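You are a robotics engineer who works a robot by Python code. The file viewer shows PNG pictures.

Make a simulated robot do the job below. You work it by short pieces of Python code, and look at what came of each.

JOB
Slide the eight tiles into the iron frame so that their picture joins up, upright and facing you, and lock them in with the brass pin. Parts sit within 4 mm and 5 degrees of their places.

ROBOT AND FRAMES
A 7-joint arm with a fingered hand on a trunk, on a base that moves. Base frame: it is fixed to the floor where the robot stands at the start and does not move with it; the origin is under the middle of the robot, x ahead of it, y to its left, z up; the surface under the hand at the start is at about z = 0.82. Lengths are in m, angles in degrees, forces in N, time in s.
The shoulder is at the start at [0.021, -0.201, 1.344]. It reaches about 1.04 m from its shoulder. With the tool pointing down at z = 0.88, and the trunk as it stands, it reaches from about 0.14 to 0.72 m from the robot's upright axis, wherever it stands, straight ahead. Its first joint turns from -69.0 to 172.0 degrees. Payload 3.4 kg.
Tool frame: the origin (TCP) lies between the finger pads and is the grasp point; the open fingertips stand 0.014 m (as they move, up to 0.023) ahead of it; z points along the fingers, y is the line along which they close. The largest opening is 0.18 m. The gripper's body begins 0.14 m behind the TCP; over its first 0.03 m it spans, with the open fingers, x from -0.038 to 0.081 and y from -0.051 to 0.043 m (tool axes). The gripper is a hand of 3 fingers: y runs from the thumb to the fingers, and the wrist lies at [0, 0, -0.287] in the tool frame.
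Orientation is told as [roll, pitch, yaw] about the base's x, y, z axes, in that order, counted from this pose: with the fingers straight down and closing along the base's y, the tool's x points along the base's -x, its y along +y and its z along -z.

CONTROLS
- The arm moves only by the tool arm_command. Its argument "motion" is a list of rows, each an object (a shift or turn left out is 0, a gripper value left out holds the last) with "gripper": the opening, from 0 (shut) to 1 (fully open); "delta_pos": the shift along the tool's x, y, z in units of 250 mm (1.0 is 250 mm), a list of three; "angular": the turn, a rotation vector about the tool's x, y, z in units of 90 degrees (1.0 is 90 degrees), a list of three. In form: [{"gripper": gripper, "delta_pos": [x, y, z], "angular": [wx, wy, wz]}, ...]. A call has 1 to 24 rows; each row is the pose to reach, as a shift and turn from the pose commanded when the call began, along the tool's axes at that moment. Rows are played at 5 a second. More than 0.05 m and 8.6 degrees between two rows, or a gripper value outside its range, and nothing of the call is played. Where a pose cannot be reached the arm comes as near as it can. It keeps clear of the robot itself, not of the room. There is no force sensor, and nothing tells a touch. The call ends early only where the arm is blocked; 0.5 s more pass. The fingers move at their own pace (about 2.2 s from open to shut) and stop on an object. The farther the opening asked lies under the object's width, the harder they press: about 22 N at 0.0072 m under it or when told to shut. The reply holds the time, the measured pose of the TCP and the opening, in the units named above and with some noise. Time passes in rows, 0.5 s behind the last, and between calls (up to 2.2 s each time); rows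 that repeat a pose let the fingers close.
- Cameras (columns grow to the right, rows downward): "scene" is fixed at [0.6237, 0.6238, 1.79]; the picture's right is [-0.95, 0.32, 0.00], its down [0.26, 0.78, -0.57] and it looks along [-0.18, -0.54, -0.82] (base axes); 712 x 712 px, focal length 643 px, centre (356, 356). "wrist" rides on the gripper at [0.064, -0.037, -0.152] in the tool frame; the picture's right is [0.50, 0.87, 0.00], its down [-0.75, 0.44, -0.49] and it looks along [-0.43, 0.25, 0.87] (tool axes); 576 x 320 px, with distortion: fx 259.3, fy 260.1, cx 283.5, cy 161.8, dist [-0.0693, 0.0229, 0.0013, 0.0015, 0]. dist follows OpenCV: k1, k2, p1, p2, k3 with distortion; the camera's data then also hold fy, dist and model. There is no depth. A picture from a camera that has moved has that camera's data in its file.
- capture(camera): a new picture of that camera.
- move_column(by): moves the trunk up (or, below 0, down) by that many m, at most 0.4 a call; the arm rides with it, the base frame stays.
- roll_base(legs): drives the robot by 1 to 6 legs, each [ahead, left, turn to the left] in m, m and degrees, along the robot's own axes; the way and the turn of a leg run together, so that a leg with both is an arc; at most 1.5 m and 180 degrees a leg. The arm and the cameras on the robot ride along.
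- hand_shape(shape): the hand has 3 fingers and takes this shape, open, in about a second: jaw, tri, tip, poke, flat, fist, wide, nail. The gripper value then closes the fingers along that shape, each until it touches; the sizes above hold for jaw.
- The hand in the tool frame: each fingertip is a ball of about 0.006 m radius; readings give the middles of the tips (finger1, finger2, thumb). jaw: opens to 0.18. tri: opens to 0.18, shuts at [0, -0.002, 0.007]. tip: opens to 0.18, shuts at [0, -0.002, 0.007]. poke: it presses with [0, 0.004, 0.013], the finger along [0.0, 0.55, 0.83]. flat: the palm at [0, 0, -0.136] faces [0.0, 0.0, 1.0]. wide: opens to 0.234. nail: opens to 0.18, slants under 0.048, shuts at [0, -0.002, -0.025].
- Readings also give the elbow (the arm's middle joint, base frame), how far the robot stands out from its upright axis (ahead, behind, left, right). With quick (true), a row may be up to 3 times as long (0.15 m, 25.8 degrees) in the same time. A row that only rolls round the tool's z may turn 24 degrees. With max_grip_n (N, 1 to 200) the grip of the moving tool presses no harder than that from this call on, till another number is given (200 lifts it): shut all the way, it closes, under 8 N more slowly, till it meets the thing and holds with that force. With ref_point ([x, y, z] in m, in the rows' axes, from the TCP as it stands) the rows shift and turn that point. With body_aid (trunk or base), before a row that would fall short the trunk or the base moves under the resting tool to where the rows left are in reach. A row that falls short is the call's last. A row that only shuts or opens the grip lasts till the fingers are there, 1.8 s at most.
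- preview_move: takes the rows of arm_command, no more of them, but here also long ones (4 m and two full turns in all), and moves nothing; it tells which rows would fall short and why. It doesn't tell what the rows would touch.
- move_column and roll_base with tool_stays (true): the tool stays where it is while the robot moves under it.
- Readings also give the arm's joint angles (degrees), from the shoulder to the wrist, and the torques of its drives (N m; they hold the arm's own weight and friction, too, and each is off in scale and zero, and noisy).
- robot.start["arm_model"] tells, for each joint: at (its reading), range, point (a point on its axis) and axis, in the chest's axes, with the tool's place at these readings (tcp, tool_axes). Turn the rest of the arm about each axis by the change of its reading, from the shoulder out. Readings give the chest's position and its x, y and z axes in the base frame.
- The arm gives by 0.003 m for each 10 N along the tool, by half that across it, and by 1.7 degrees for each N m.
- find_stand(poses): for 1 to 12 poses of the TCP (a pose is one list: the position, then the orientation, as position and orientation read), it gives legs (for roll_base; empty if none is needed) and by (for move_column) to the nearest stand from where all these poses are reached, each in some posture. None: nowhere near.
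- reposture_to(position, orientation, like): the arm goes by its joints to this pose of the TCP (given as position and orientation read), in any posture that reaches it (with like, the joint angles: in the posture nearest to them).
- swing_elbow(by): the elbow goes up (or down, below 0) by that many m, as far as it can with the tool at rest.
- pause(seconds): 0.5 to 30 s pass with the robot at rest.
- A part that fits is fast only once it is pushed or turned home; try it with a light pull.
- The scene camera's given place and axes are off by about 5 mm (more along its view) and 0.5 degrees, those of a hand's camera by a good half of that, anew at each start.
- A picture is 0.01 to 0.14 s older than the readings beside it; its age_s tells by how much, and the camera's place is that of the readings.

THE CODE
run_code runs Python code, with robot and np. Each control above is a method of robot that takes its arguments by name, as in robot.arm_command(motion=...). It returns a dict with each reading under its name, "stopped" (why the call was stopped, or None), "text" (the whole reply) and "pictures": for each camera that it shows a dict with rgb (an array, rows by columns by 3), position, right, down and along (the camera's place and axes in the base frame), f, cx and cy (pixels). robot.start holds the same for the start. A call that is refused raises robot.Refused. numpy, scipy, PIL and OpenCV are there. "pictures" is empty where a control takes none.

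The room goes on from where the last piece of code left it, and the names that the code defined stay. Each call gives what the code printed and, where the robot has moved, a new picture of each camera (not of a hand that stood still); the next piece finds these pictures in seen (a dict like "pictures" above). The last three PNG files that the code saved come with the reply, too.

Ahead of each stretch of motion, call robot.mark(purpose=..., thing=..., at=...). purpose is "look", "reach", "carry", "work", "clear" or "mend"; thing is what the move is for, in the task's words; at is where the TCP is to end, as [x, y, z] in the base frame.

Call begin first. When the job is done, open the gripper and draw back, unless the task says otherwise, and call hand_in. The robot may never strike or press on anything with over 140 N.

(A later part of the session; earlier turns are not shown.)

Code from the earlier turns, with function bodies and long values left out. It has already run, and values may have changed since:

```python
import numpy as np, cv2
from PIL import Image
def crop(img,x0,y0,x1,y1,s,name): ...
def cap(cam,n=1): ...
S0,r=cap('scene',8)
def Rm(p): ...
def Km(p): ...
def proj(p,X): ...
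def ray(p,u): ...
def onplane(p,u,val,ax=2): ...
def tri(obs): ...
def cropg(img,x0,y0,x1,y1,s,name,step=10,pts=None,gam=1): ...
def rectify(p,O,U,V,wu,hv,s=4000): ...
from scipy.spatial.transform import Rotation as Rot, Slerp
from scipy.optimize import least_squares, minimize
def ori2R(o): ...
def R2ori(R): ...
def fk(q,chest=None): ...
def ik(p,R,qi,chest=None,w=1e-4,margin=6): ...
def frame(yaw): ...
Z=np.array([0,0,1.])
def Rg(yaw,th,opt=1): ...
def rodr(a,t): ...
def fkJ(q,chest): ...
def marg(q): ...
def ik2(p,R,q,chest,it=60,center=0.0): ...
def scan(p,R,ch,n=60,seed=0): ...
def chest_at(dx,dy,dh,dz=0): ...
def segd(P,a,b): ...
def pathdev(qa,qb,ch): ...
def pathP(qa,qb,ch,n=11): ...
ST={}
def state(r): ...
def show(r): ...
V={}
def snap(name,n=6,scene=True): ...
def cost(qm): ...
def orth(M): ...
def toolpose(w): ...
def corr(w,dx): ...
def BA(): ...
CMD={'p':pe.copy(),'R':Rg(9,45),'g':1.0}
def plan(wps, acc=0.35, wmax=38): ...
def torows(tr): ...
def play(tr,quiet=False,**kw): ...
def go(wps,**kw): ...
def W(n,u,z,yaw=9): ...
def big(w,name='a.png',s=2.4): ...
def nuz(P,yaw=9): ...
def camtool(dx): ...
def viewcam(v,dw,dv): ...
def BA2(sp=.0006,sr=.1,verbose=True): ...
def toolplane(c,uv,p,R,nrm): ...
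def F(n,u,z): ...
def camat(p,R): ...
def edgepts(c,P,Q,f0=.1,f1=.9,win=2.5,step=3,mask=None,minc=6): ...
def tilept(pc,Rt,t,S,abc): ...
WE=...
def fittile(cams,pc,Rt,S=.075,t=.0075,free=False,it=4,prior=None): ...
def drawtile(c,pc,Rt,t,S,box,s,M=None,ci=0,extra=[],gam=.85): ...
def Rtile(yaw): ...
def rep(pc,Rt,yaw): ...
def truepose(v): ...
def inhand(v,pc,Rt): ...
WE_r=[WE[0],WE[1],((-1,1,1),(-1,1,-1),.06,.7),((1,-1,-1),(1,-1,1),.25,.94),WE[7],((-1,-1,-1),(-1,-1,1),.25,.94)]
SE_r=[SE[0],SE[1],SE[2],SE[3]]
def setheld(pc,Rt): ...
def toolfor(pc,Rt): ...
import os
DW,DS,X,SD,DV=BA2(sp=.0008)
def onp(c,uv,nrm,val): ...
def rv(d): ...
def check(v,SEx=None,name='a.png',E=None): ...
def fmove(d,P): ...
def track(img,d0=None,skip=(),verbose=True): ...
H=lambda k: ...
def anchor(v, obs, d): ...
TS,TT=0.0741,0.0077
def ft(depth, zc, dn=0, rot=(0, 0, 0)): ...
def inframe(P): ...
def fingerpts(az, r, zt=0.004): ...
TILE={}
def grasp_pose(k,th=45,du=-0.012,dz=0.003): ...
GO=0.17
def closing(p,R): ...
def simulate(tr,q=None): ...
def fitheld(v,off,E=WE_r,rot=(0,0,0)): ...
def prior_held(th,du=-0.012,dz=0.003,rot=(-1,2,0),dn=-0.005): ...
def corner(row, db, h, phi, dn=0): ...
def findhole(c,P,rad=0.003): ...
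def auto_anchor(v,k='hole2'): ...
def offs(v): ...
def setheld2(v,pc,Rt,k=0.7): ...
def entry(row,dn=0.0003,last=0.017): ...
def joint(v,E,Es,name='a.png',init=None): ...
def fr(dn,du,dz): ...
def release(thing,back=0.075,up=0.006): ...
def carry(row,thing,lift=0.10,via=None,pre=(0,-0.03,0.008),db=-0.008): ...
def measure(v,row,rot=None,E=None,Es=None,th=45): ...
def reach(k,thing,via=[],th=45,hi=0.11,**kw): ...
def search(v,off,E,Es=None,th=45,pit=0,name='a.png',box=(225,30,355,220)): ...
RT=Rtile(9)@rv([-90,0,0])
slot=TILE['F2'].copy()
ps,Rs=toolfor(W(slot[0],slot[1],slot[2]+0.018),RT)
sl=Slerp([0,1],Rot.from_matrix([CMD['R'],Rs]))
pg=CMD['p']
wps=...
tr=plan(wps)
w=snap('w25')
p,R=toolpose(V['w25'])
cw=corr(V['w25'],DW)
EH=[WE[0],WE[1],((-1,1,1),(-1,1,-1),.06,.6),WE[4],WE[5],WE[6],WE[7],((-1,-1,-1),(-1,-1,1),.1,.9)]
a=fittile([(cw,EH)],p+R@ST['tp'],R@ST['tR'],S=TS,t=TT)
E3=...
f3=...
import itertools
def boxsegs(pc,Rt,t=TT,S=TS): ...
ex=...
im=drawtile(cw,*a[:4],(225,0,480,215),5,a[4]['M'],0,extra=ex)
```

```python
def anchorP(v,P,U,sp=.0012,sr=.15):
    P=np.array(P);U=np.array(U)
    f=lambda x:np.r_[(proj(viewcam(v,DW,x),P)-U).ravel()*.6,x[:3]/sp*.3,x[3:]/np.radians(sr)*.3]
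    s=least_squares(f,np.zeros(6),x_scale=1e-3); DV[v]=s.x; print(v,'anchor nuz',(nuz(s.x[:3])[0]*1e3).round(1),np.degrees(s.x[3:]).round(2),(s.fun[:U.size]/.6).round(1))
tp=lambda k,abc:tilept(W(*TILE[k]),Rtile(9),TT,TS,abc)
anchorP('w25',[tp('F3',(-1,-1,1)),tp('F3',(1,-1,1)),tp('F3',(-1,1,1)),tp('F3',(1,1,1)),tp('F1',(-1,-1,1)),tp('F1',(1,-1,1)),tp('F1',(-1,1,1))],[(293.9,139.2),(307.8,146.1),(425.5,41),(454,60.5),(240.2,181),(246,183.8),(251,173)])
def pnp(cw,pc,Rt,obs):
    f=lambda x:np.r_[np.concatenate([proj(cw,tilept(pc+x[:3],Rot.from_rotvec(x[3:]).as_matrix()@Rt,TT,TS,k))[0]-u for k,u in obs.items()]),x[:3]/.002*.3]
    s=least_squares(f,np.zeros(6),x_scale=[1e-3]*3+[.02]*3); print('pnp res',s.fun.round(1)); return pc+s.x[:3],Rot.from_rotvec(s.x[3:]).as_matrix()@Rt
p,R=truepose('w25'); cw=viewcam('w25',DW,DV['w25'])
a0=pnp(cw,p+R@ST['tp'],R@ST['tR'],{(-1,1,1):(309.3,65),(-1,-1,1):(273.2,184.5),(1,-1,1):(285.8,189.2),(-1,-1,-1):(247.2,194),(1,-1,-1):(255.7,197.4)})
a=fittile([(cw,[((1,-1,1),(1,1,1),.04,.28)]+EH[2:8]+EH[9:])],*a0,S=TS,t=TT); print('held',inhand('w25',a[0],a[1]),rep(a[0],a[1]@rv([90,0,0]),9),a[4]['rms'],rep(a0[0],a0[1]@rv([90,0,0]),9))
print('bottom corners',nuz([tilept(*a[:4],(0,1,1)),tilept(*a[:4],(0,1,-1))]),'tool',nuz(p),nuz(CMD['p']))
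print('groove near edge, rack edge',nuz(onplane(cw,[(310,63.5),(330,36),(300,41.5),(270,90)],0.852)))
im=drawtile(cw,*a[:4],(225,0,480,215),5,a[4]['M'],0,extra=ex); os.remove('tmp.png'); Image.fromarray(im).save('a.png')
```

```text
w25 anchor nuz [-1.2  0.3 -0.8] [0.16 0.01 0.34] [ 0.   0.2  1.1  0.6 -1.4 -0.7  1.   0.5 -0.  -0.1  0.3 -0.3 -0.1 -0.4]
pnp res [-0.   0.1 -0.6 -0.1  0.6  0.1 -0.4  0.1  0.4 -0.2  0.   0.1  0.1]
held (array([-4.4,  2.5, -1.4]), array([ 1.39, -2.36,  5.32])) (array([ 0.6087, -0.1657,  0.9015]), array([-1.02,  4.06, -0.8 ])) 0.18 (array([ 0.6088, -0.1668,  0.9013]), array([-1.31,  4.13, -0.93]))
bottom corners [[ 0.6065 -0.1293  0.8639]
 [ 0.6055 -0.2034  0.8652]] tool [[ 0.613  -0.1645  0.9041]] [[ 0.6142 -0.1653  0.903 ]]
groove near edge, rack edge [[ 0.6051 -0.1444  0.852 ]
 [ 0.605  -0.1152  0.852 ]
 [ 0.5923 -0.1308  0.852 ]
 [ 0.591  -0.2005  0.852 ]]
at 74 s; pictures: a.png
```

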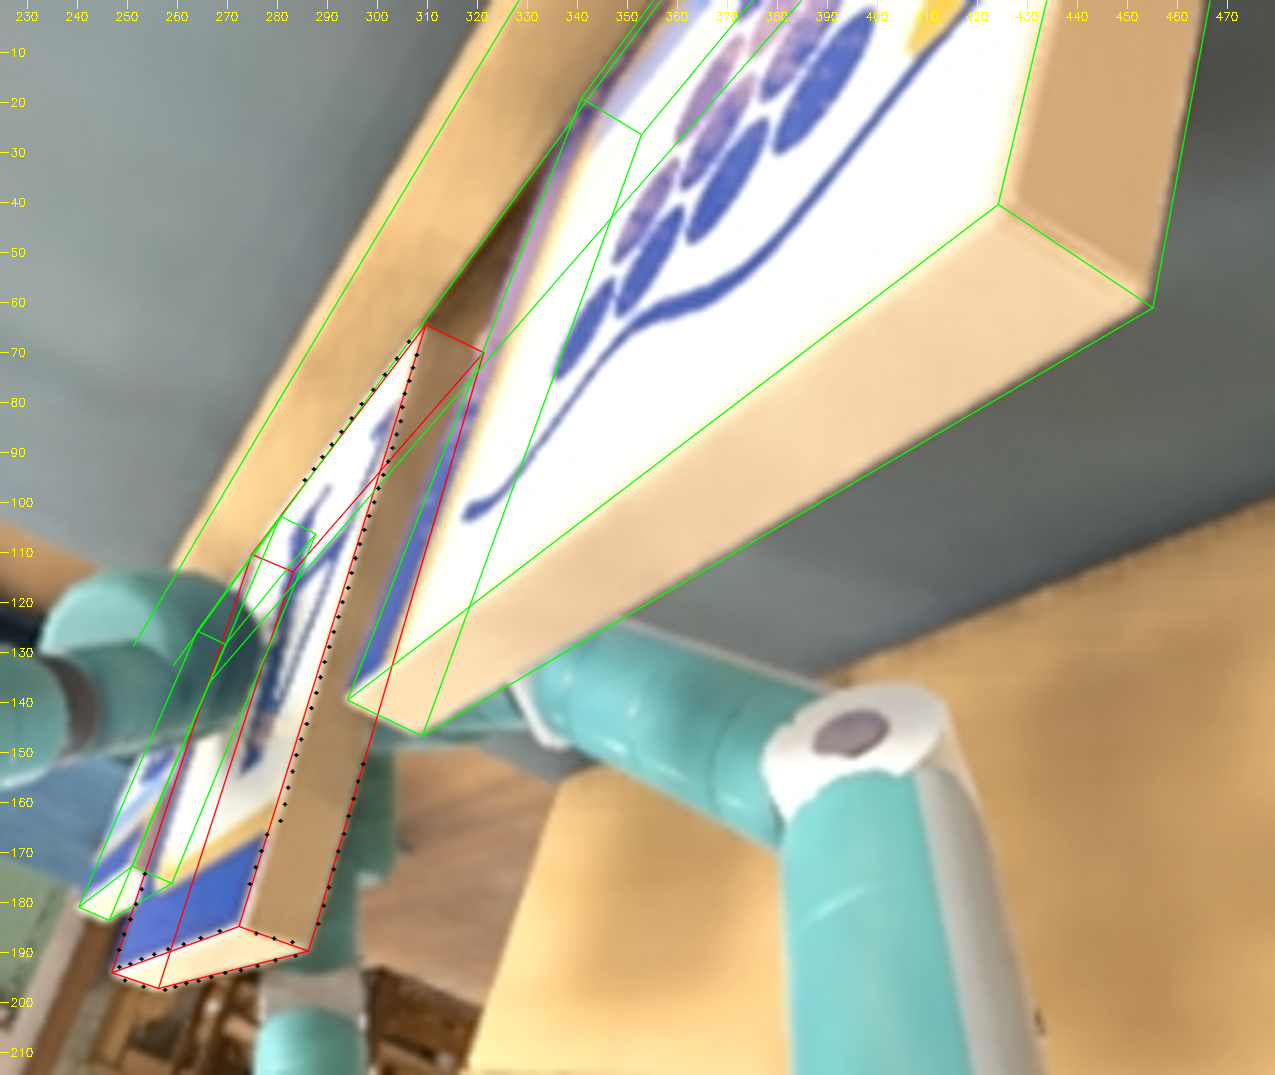

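```python
def sethand(v,a):
    p,R=truepose(v); ST['tp'],ST['tR']=R.T@(a[0]-p),R.T@a[1]; setheld(a[0],a[1])
sethand('w25',a)
ps,Rs=toolfor(W(slot[0],slot[1],slot[2]+0.0105),RT); print(nuz(ps),R2ori(Rs))
r=go([dict(p=ps+Z*.002,R=Rs,v=.03),dict(p=ps,v=.02)],quiet=True); w=snap('w26')
def follow_anchor(v,v0,keys):
    # track neighbour corners from an earlier view by small patches
    c0=viewcam(v0,DW,DV[v0]); c=viewcam(v,DW,DV[v0]); U=[];P=[]
    for P_ in keys:
        u0=proj(c0,P_)[0]; u=proj(c,P_)[0]; k=6; h=5; Wn=5
        def sub(im,c,h): 
            xx,yy=np.meshgrid(np.arange(-h*k,h*k+1)/k+c[0],np.arange(-h*k,h*k+1)/k+c[1]); return cv2.remap(im.astype(np.float32),xx.astype(np.float32),yy.astype(np.float32),cv2.INTER_CUBIC)
        m=cv2.matchTemplate(sub(c['rgb'],u,h+Wn),sub(c0['rgb'],u0,h),cv2.TM_CCOEFF_NORMED); j=np.unravel_index(m.argmax(),m.shape)
        print('   ',round(m.max(),2),(np.array(j[::-1])/k-Wn).round(1))
        if m.max()>.8: U.append(u+np.array(j[::-1])/k-Wn); P.append(P_)
    anchorP(v,P,U)
follow_anchor('w26','w25',[tp('F3',(-1,-1,1)),tp('F3',(1,-1,1)),tp('F3',(-1,1,1)),tp('F3',(1,1,1)),tp('F1',(-1,-1,1))])
p,R=truepose('w26'); cw=viewcam('w26',DW,DV['w26']); EH2=[((1,-1,1),(1,1,1),.04,.28)]+EH[2:8]+EH[9:]
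a=fittile([(cw,EH2)],p+R@ST['tp'],R@ST['tR'],S=TS,t=TT); print('held',inhand('w26',a[0],a[1]),rep(a[0],a[1]@rv([90,0,0]),9),a[4]['rms'])
print('bottom corners',nuz([tilept(*a[:4],(0,1,1)),tilept(*a[:4],(0,1,-1))]),'tool',nuz(p),nuz(CMD['p']))
im=drawtile(cw,*a[:4],(225,0,480,215),5,a[4]['M'],0,extra=ex); os.remove('tmp.png'); Image.fromarray(im).save('a.png')
```

```text
[[ 0.6152 -0.1682  0.894 ]] [  7.66417968 -46.08351949 -89.04346323]
  rows 5 cam-cmd mm [-0.9 -0.3  0.4] deg [0.08 0.12 0.23]
    0.94 [-1.7 -1. ]
    0.91 [-2.5 -0.2]
    0.91 [-5. -5.]
    0.85 [-5.  -4.2]
    0.87 [ 0.5 -0.3]
w26 anchor nuz [-0.5 -0.1 -0.8] [ 0.08  0.04 -0.05] [-0.5 -0.   0.5 -0.8 -0.6  0.3  0.6 -0.1 -0.2  0.2]
held (array([-4.4,  2.5, -1.5]), array([ 1.32, -2.24,  5.34])) (array([ 0.6091, -0.1693,  0.8917]), array([ 0.04,  0.16, -0.28])) 0.2
bottom corners [[ 0.6092 -0.1323  0.8547]
 [ 0.6088 -0.2064  0.8547]] tool [[ 0.6133 -0.168   0.8946]] [[ 0.6152 -0.1682  0.894 ]]
at 75 s; pictures: scene, wrist, a.png
```

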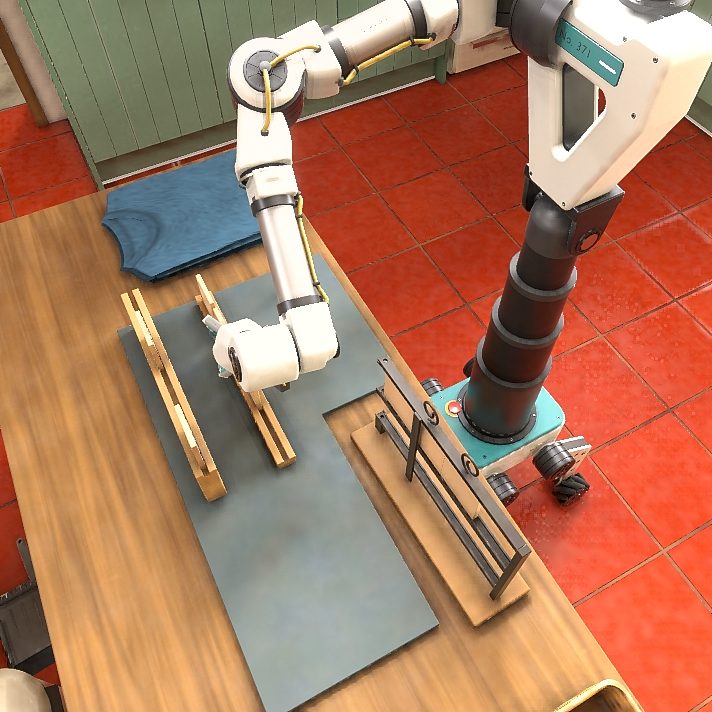

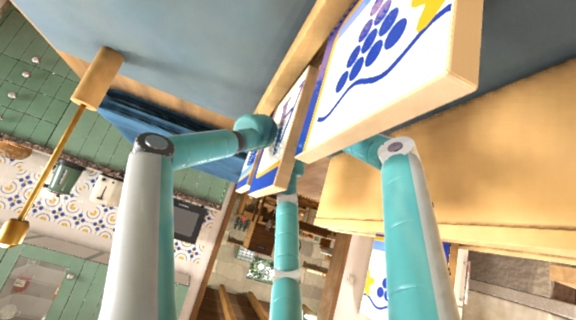

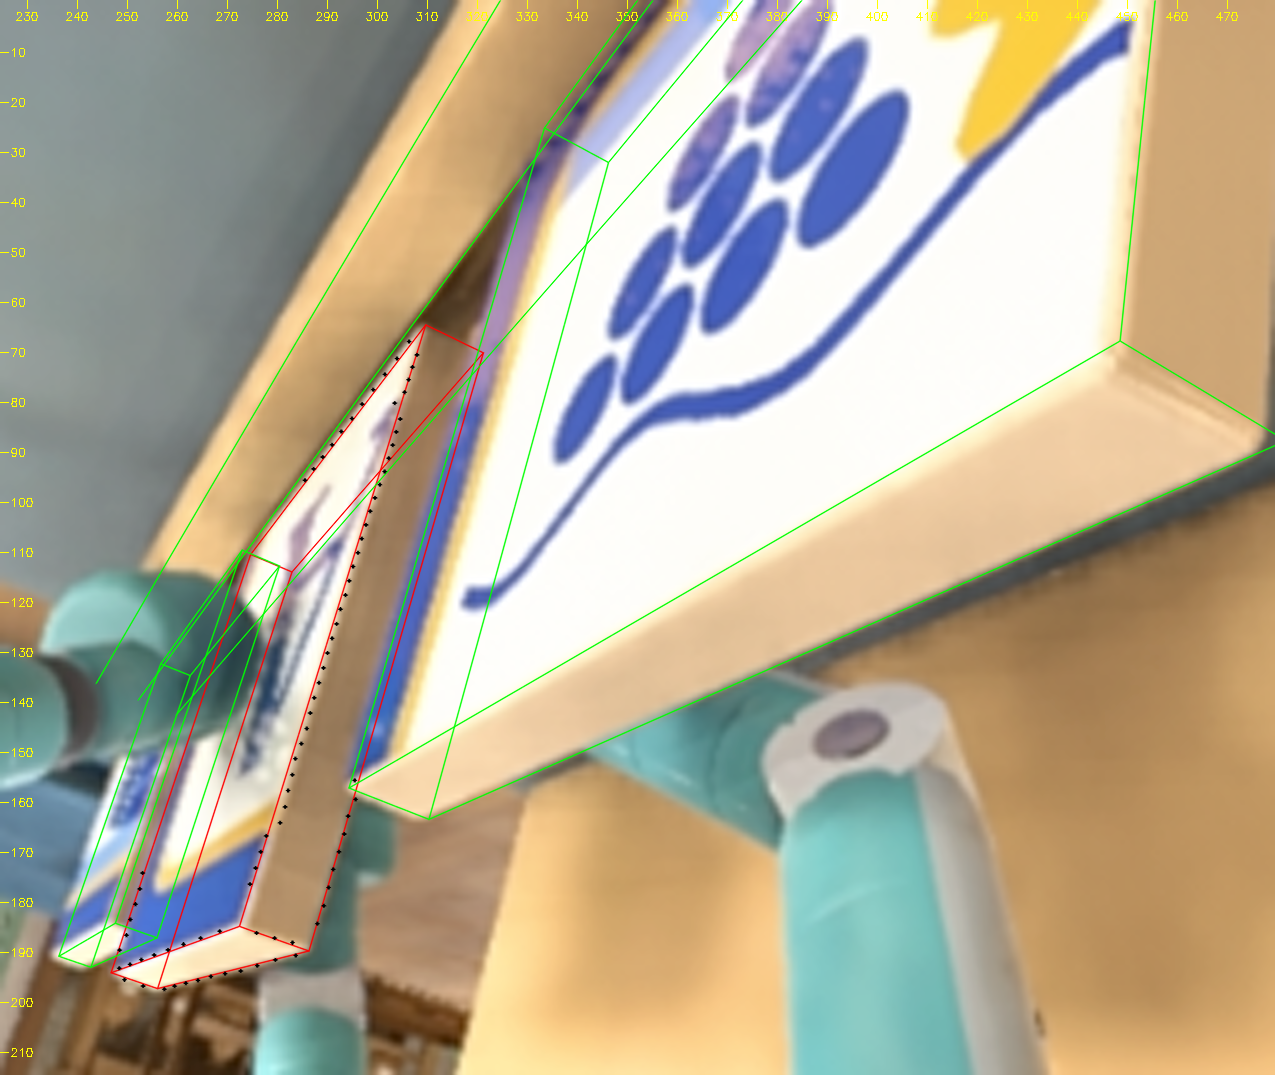

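```python
sethand('w26',a)
ps,Rs=toolfor(W(slot[0]+0.0001,slot[1]-0.0005,slot[2]),RT); print(nuz(ps),R2ori(Rs))
r=go([dict(p=ps+Z*.009,R=Rs,v=.01),dict(p=ps,v=.025)],quiet=True); w=snap('w27')
follow_anchor('w27','w26',[tp('F3',(-1,-1,1)),tp('F3',(1,-1,1)),tp('F3',(-1,1,1)),tp('F3',(1,1,1)),tp('F1',(-1,-1,1))])
p,R=truepose('w27'); cw=viewcam('w27',DW,DV['w27']); EH3=[((1,-1,1),(1,1,1),.04,.2),EH[4],EH[5],EH[6],EH[7],((-1,-1,1),(-1,1,1),.06,.8),((-1,1,-1),(-1,-1,-1),.65,.95)]
a=fittile([(cw,EH3)],p+R@ST['tp'],R@ST['tR'],S=TS,t=TT); print('held',inhand('w27',a[0],a[1]),rep(a[0],a[1]@rv([90,0,0]),9),a[4]['rms'])
print('bottom corners',nuz([tilept(*a[:4],(0,1,1)),tilept(*a[:4],(0,1,-1))]),'tool',nuz(p),nuz(CMD['p']))
im=drawtile(cw,*a[:4],(225,0,480,215),5,a[4]['M'],0,extra=ex); os.remove('tmp.png'); Image.fromarray(im).save('a.png')
```

```text
[[ 0.6159 -0.1679  0.8839]] [  7.90569753 -46.09985894 -88.93747414]
  rows 4 cam-cmd mm [-0.7  0.1  1.4] deg [ 0.09  0.28 -0.05]
    0.94 [1.7 2.2]
    0.99 [2.  1.8]
    0.99 [1.7 5. ]
    0.67 [-0.8  5. ]
    0.97 [1.5 0.5]
w27 anchor nuz [-1.7  0.3 -1. ] [ 0.05 -0.01 -0.18] [ 0.1 -0.5 -0.3 -0.2  0.1  0.2 -0.3  0.1]
held (array([-3.8,  2.9, -3.8]), array([ 0.83, -1.73,  6.31])) (array([ 0.6105, -0.1709,  0.8815]), array([-0.26,  1.17, -0.92])) 0.17
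bottom corners [[ 0.6104 -0.134   0.8443]
 [ 0.6092 -0.2081  0.8446]] tool [[ 0.6142 -0.1672  0.8847]] [[ 0.6159 -0.1679  0.8839]]
at 76 s; pictures: scene, wrist, a.png
```

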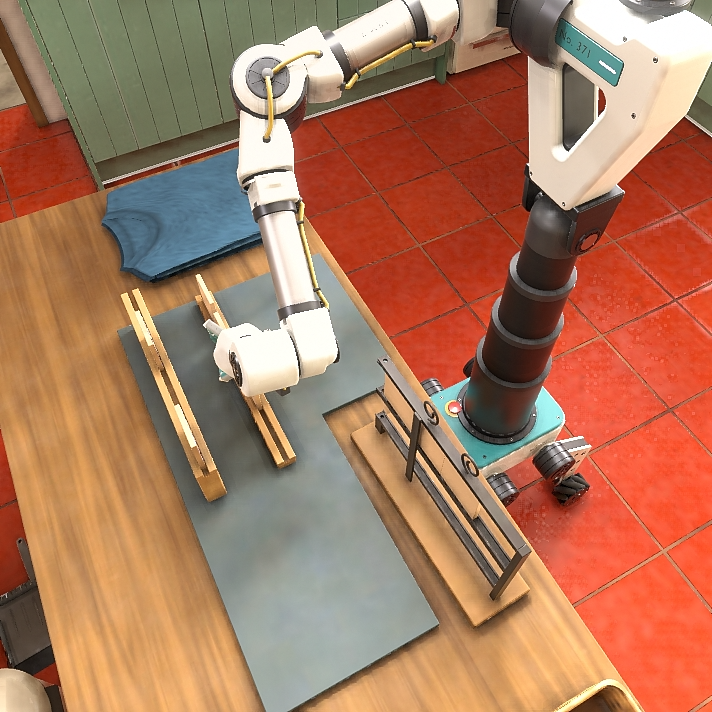

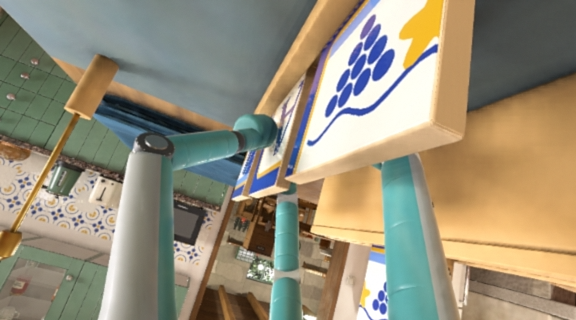

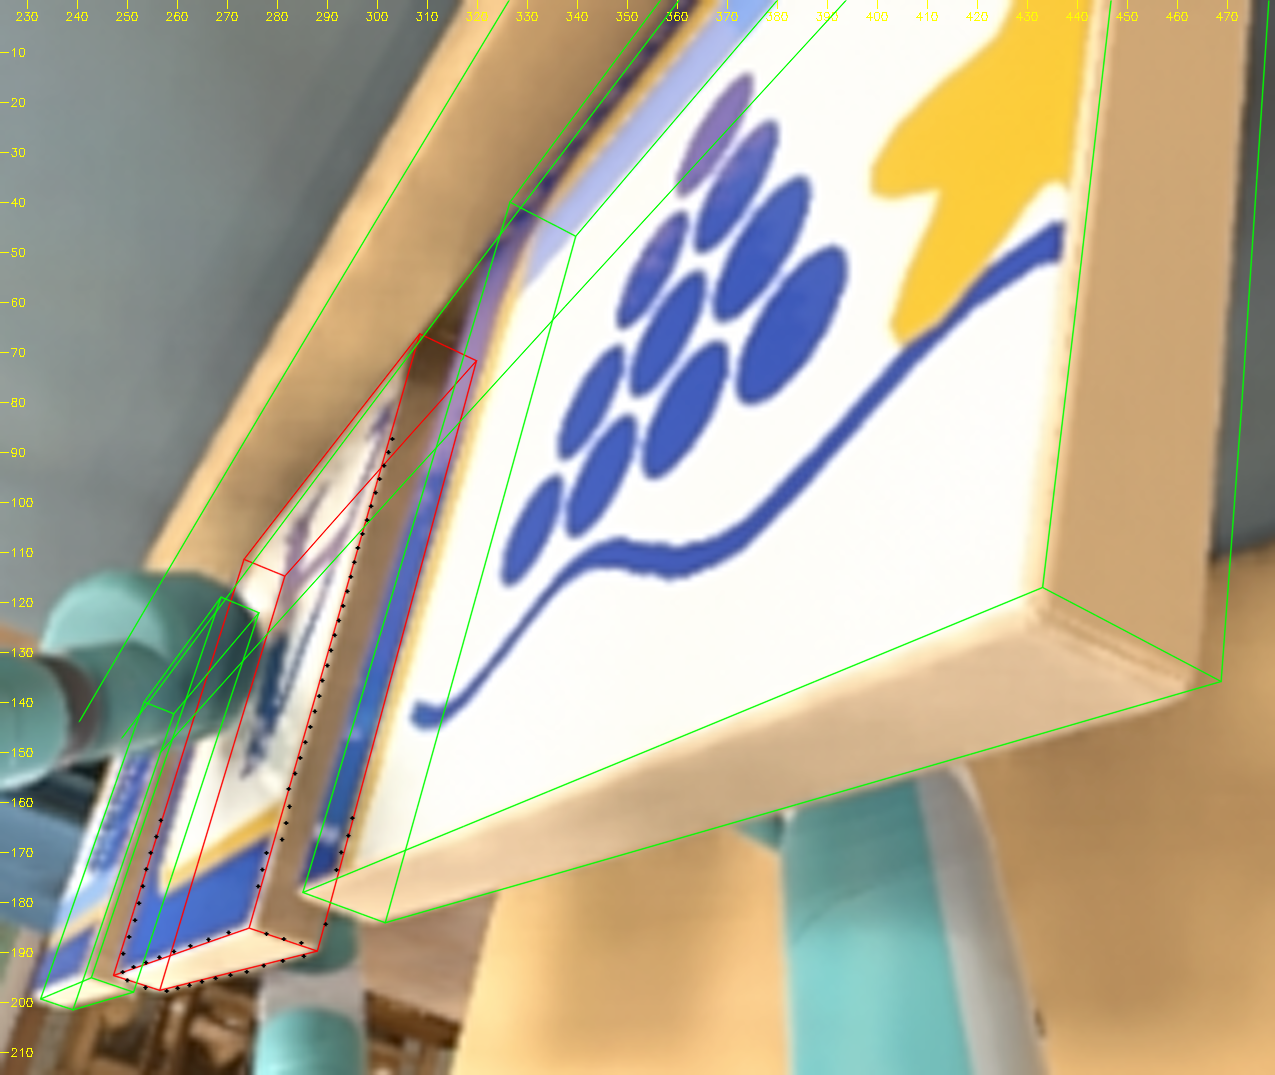

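```python
TILE['A2']=np.array([0.6098,-0.1698,0.8816])
robot.mark(purpose='clear',thing='tile with the last A',at=CMD['p'].tolist())
play([(CMD['p'],CMD['R'],0.2)],quiet=True)
pg,Rp=grasp_pose('F1',-45,du=0.004,dz=0.004); pg=pg+W(0.0015,0,0)
robot.mark(purpose='reach',thing='tile with the barrel left half',at=pg.tolist())
tr=plan([dict(p=CMD['p']+W(0.0005,-0.04,0.012),R=Rp,v=.1,r=.03),dict(p=pg,g=GO,v=.08)]); tr+=[(pg,Rp,GO)]+closing(pg,Rp)
print(robot.preview_move(motion=torows(tr))['text'])
r=play(tr); w=snap('w28'); big(w,'b.png',2.2)
cropg(w['rgb'],235,30,345,215,6,'a.png')
```

```text
rows 1 cam-cmd mm [-0.7  0.2  1.8] deg [ 0.09  0.28 -0.05]
every row is in reach
fingertips at the last pose, as now bent (base frame): [[0.659, -0.15, 0.864], [0.664, -0.18, 0.894], [0.626, -0.17, 0.879]]
t 81.4 stop None pos [0.6501, -0.1619, 0.8849] ori [-0.2, -44.7, -81.0] gap 0.0158 
  q [85.0, 17.7, -124.7, 87.9, 74.2, -97.4, 77.4] elbow [0.4826, -0.2352, 1.2908] 
  tq [17.26, -0.61, 11.16, -0.24, -0.89, -0.66, 0.06] tips [[0.0119, 0.0066, 0.0069], [-0.0038, 0.0014, 0.0052], [-0.0008, -0.0169, 0.0068]]
  rows 11 cam-cmd mm [ 1.  -0.2  1. ] deg [ 0.27  0.19 -0.14]
at 81 s; pictures: scene, wrist, b.png, a.png
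```

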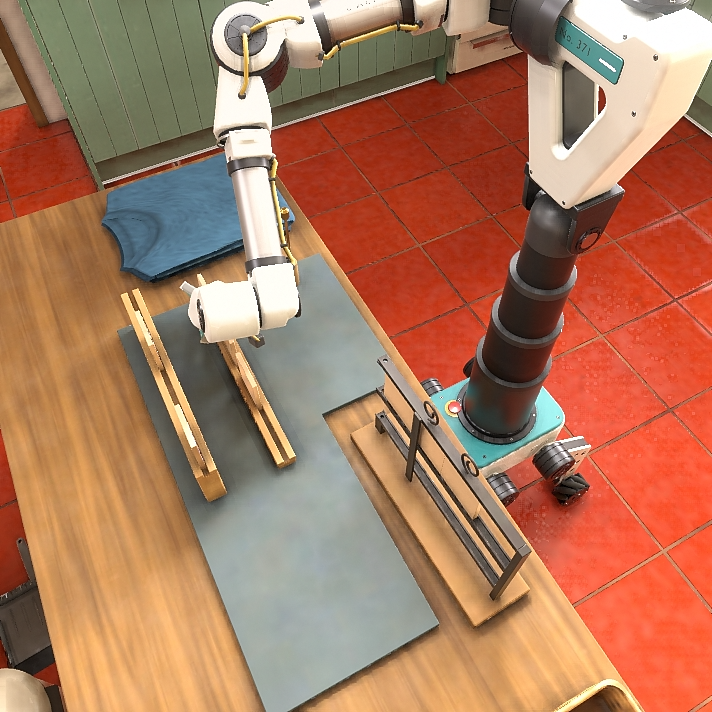

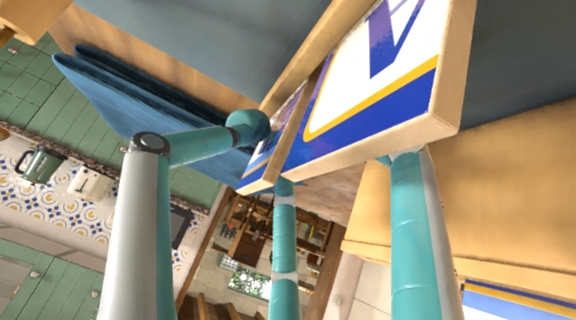

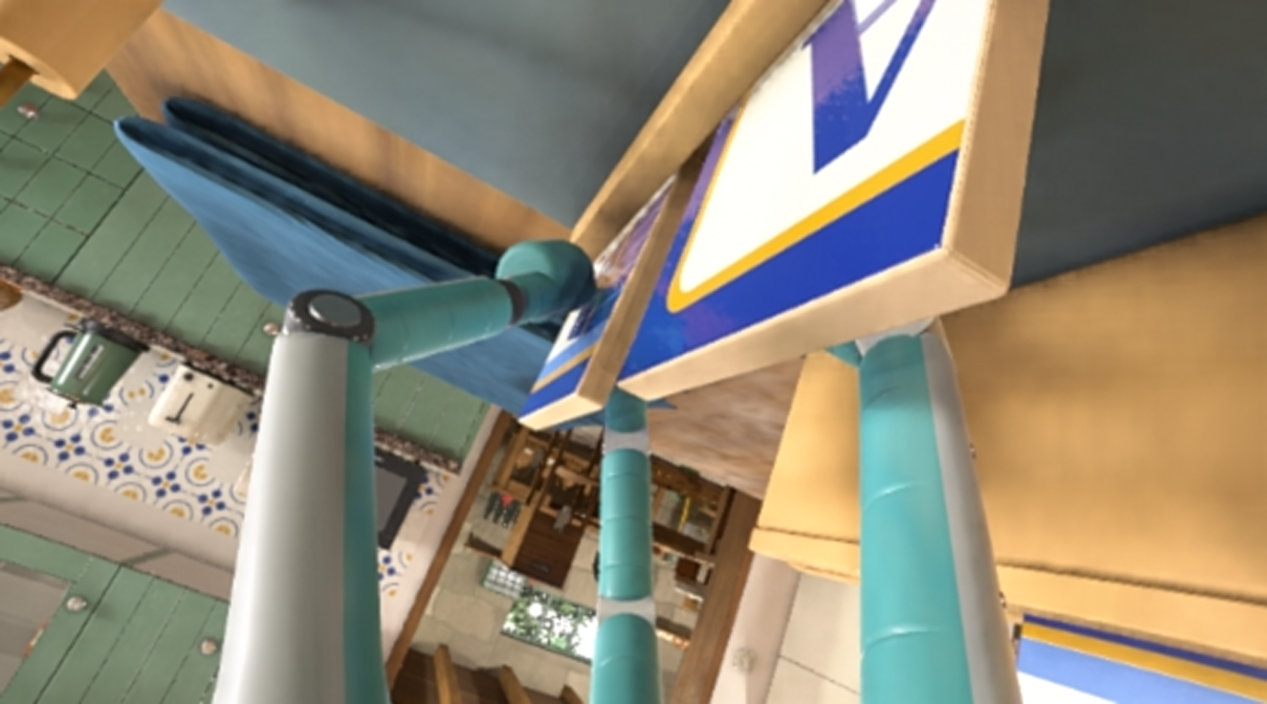

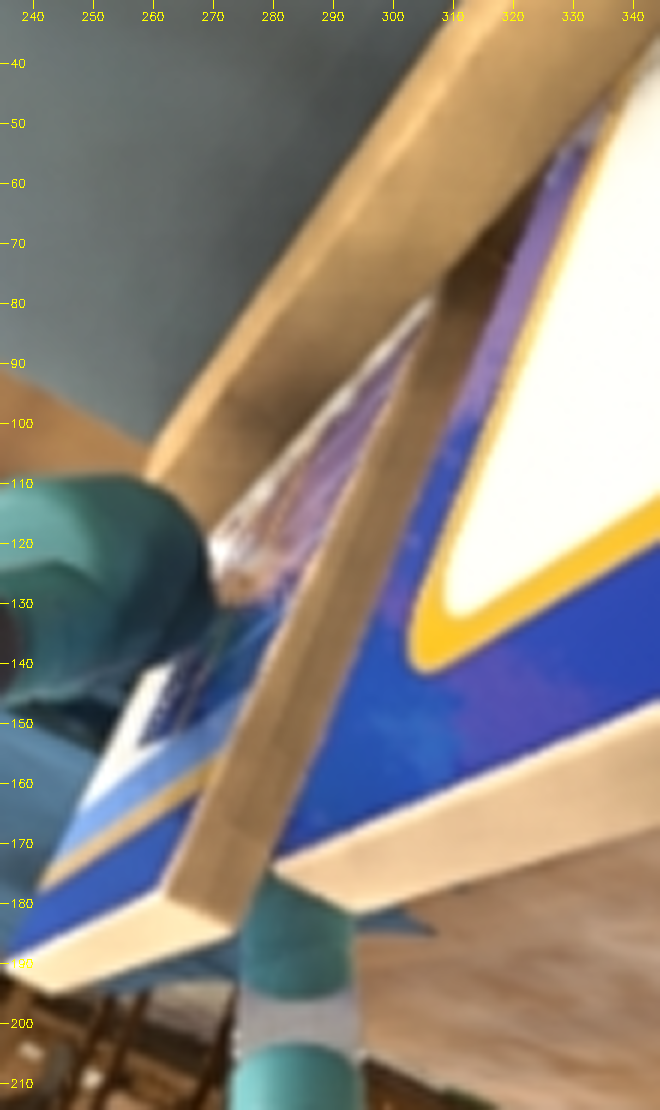

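```python
print(ST['r']['text'])
tpA=lambda abc:tilept(W(*TILE['A2']),Rtile(9),TT,TS,abc)
cw=corr(V['w28'],DW); print(proj(cw,[tpA((-1,-1,1)),tpA((1,-1,1)),tpA((-1,1,1)),tpA((1,1,1)),tp('F1',(-1,1,1)),tp('F1',(1,1,1)),tp('F1',(-1,-1,1)),tp('F1',(1,-1,1))]).round(1))
p,R=toolpose(V['w28']); print(nuz(p),nuz(CMD['p']))
DV['w28']=np.zeros(6)
a0=pnp(cw,W(*TILE['F1']),Rtile(9),{(-1,1,1):(261.5,177.7),(1,1,1):(273.3,184.7),(-1,-1,1):(235.3,191),(1,-1,1):(243.5,194.8)})
E_=[((-1,1,1),(-1,1,-1),.06,.8),((1,1,1),(1,1,-1),.03,.12),((-1,1,1),(1,1,1),.25,.75),((-1,-1,1),(-1,1,1),.1,.9),((1,-1,1),(1,1,1),.1,.9),((-1,-1,1),(1,-1,1),.25,.75),((-1,-1,1),(-1,-1,-1),.06,.5)]
a=fittile([(cw,E_)],*a0,S=TS,t=TT); print(rep(a0[0],a0[1],9),rep(a[0],a[1],9),a[4]['rms'],'in tool',(R.T@(a[0]-p)*1e3).round(1))
tips=np.array(ST['r']['fingertips']); print('tips in tile coords',((p+tips@R.T-a[0])@a[1]*1e3).round(1))
print('groove near edge',nuz(onplane(cw,[(308.5,75),(325,57),(270.5,117)],0.852)))
im=drawtile(cw,*a[:4],(215,0,480,215),5,a[4]['M'],0,extra=boxsegs(W(*TILE['A2']),Rtile(9))+boxsegs(W(*TILE['F1']),Rtile(9))); os.remove('tmp.png'); Image.fromarray(im).save('a.png')
a_=cropg(V['w28_s']['rgb'],170,255,290,400,5,'b.png'); b_=cropg(S0['rgb'],170,255,290,400,5,'b.png'); Image.fromarray(np.hstack([a_,b_])).save('b.png')
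```

```text
t: 81.4
position: [0.6501, -0.1619, 0.8849]
orientation: [-0.2, -44.7, -81.0]
finger_gap: 0.0158
shape: jaw
fingertips: [[0.0119, 0.0066, 0.0069], [-0.0038, 0.0014, 0.0052], [-0.0008, -0.0169, 0.0068]]
joint angles: [85.0, 17.7, -124.7, 87.9, 74.2, -97.4, 77.4]
joint torques: [17.26, -0.61, 11.16, -0.24, -0.89, -0.66, 0.06]
elbow: [0.4826, -0.2352, 1.2908]
joints allow a turn about the tool's z of: [100.0, -250.0]
trunk travel left (down, up): [-0.45, 0.092]
robot x, y, heading: [0.0463, -0.0149, 9.9]
stands out: [0.618, 0.279, 0.256, 0.38]
chest position: [0.0533, -0.0175, 1.3449]
chest axes: [[0.9852, 0.1713, -0.008], [-0.1713, 0.9852, 0.0029], [0.0084, -0.0015, 1.0]]
[[278.4 171.8]
 [293.7 179.4]
 [419.5 106.2]
 [450.1 127.4]
 [265.6 177.4]
 [278.7 183.7]
 [238.4 190.2]
 [247.4 194.3]]
[[ 0.6163 -0.2604  0.8847]] [[ 0.6158 -0.2613  0.884 ]]
pnp res [-0.4  0.   0.5  0.  -0.2 -0.4  0.2  0.4  0.1 -0.4  0.2]
(array([ 0.6104, -0.2681,  0.882 ]), array([-0.35, -3.23, -0.25])) (array([ 0.6108, -0.2741,  0.881 ]), array([-0.45, -2.3 , -0.69])) 0.19 in tool [-7.1 -5.5 12.4]
tips in tile coords [[ 11.5  17.6  -9.9]
 [  7.    7.5   2.5]
 [-11.5   8.3   0.1]]
groove near edge [[ 0.6056 -0.2261  0.852 ]
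 [ 0.6058 -0.2067  0.852 ]
 [ 0.605  -0.2981  0.852 ]]
at 81 s; pictures: a.png, b.png
```

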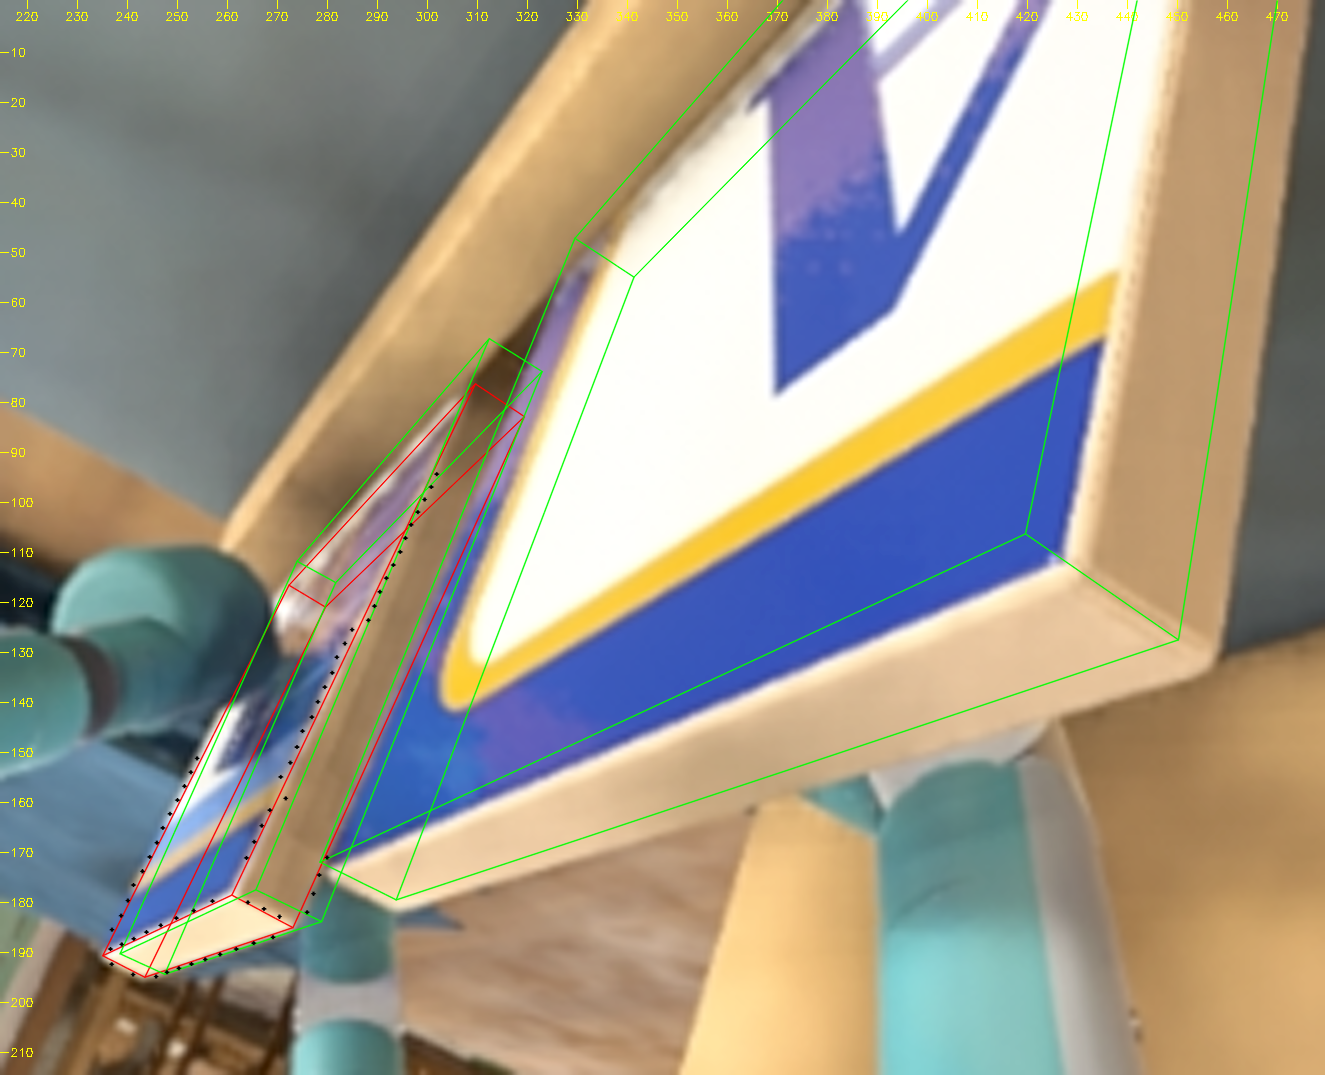

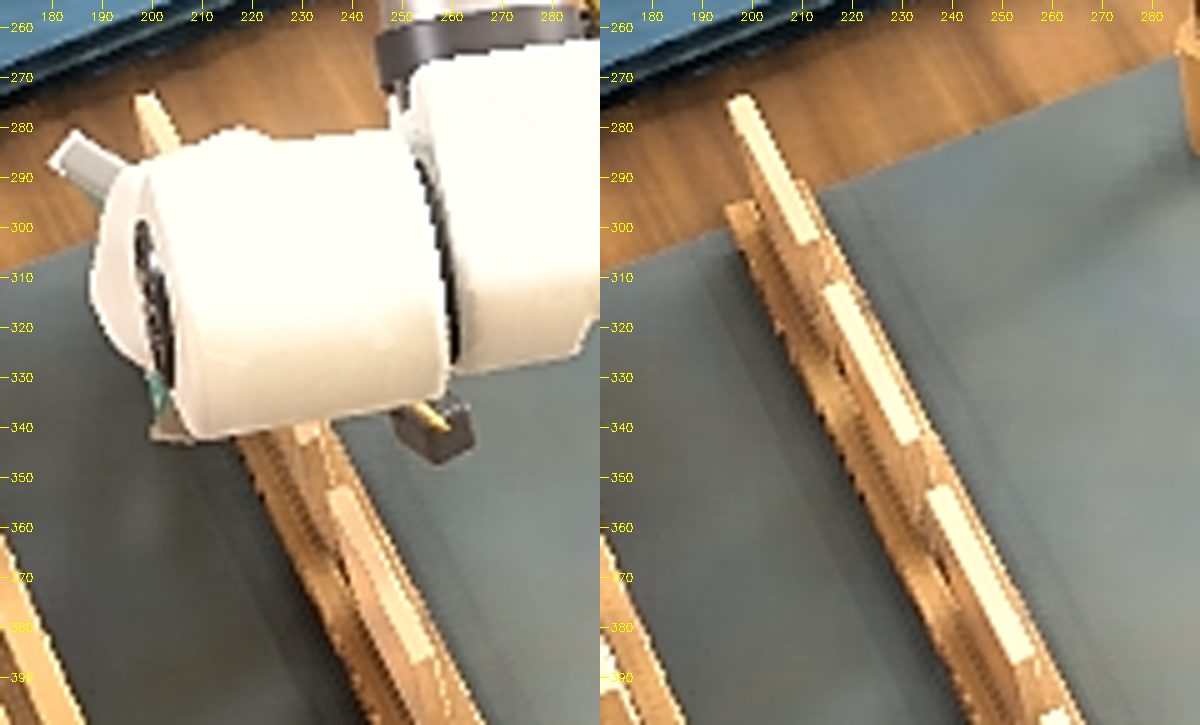

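```python
pg2=CMD['p']+W(-0.0018,0,0.001)
robot.mark(purpose='mend',thing='tile with the barrel left half',at=pg2.tolist())
Rp=CMD['R']
r=play([(CMD['p'],Rp,0.15),(pg2,Rp,0.15),(pg2,Rp,0.15)]+closing(pg2,Rp)); w=snap('w29')
cw=corr(V['w29'],DW); p,R=toolpose(V['w29']); print(nuz(p),nuz(CMD['p']))
cropg(w['rgb'],225,30,345,215,6,'a.png')
```

```text
t 83.7 stop None pos [0.6462, -0.1623, 0.885] ori [-0.2, -44.7, -81.0] gap 0.0172 
  q [85.2, 18.0, -124.6, 88.7, 74.2, -97.7, 77.8] elbow [0.4835, -0.2379, 1.2953] 
  tq [17.68, -1.44, 11.09, -0.61, -1.12, -0.97, 0.14] tips [[0.004, 0.0046, 0.0038], [-0.0043, 0.0051, 0.0035], [-0.0002, -0.0108, 0.0048]]
  rows 6 cam-cmd mm [-1.1 -0.3  0. ] deg [ 0.27  0.19 -0.14]
[[ 0.6127 -0.2612  0.8862]] [[ 0.614  -0.2613  0.885 ]]
at 84 s; pictures: scene, wrist, a.png
```

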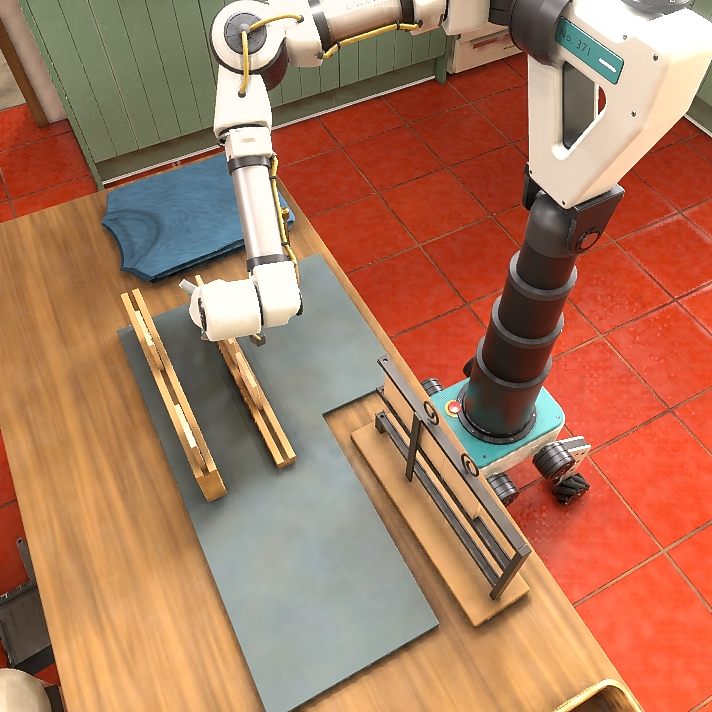

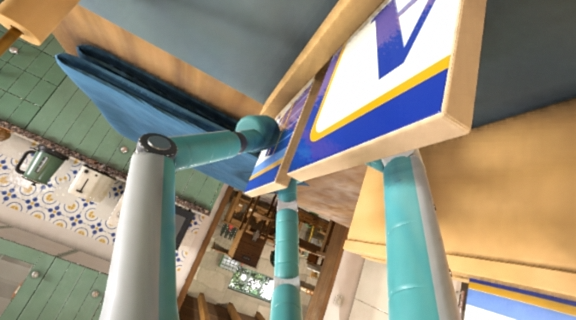

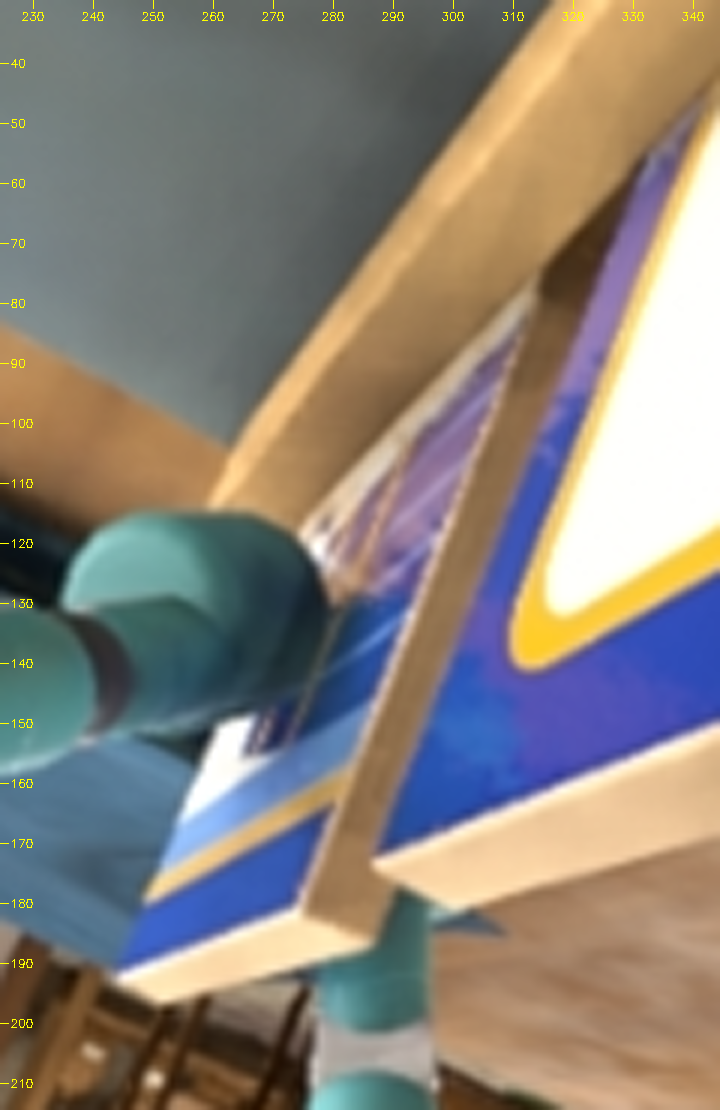

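```python
DV['w29']=np.zeros(6)
a0=pnp(cw,W(*TILE['F1']),Rtile(9),{(-1,1,1):(274.7,181),(1,1,1):(286.8,186.7),(-1,-1,1):(243.8,192),(1,-1,1):(251.7,196.7)})
print(rep(*a0,9),(R.T@(a0[0]-p)*1e3).round(1))
# grip as planned: the tile stood in its slot when the fingers shut
ST['hp']=CMD['R'].T@(W(0.6101,TILE['F1'][1],TILE['F1'][2])-CMD['p']-W(0,0,.0008)); ST['hR']=CMD['R'].T@Rtile(9)
RT=Rtile(9)@rv([90,0,0]); slot=TILE['F1'].copy(); slot[0]=0.6099
ps,Rs=toolfor(W(slot[0],slot[1]-0.001,slot[2]+0.014),RT); print(nuz(ps),R2ori(Rs))
pg=CMD['p']; sl=Slerp([0,1],Rot.from_matrix([CMD['R'],Rs]))
wps=[dict(p=pg+Z*0.012,v=.05),dict(p=pg+W(0,-0.008,0.04),R=sl(.15).as_matrix(),v=.12,r=.012),dict(p=pg+W(0,-0.02,0.052),R=sl(.5).as_matrix(),v=.2,r=.01),dict(p=ps+W(0,-0.008,0.028),R=sl(.88).as_matrix(),v=.2,r=.01),dict(p=ps+Z*.006,R=Rs,v=.1),dict(p=ps,v=.03)]
tr=plan(wps); print(len(tr))
for p_,R_,g in tr:
    c=p_+R_@ST['hp']; Rt=R_@ST['hR']; cs_=nuz([tilept(c,Rt,TT,TS,(0,i,j)) for i in(-1,1) for j in(-1,1)]); print(cs_[:,2].min(),cs_[:,1].max(),end=' | ')
robot.mark(purpose='carry',thing='tile with the barrel left half',at=(ps-Z*.014).tolist())
r=go(wps); w=snap('w30')
a_=cropg(V['w30']['rgb'],215,15,365,235,4,'a.png'); b_=cropg(V['w30_s']['rgb'],170,240,260,350,8,'a.png'); Image.fromarray(np.hstack([a_,b_])).save('a.png')
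```

```text
pnp res [-0.3 -0.3  0.3  0.3 -0.4  0.3  0.4 -0.3  0.3 -0.3  0.2]
(array([ 0.6117, -0.2676,  0.882 ]), array([-0.37, -0.76, -0.79])) [-1.5 -0.9  7.5]
[[ 0.6138 -0.271   0.899 ]] [-6.36110936e-15  4.50000000e+01 -8.10000000e+01]
20
0.8495 -0.2282 | 0.8564 -0.2281 | 0.8616 -0.2277 | 0.8676 -0.2274 | 0.8727 -0.2279 | 0.8735 -0.2269 | 0.8739 -0.2261 | 0.8746 -0.226 | 0.8752 -0.2262 | 0.8756 -0.2265 | 0.8758 -0.2269 | 0.876 -0.2274 | 0.8762 -0.2282 | 0.8768 -0.2295 | 0.8775 -0.2309 | 0.875 -0.2309 | 0.8705 -0.2302 | 0.8659 -0.2295 | 0.8626 -0.2292 | 0.8579 -0.2292 | t 88.3 stop None pos [0.6495, -0.1727, 0.9007] ori [-0.1, 45.3, -81.2] gap 0.0153 
  q [71.9, 58.6, -91.7, 80.8, 131.2, -59.8, 3.3] elbow [0.3657, -0.4837, 1.2705] 
  tq [13.39, 4.79, 13.74, 0.48, 0.1, 0.27, 0.05] tips [[0.0039, 0.0033, 0.0042], [-0.0045, 0.0028, 0.0036], [-0.0001, -0.0116, 0.0044]]
  rows 20 cam-cmd mm [ 0.9 -1.   1.7] deg [ 0.29  0.12 -0.13]
at 88 s; pictures: scene, wrist, a.png
```

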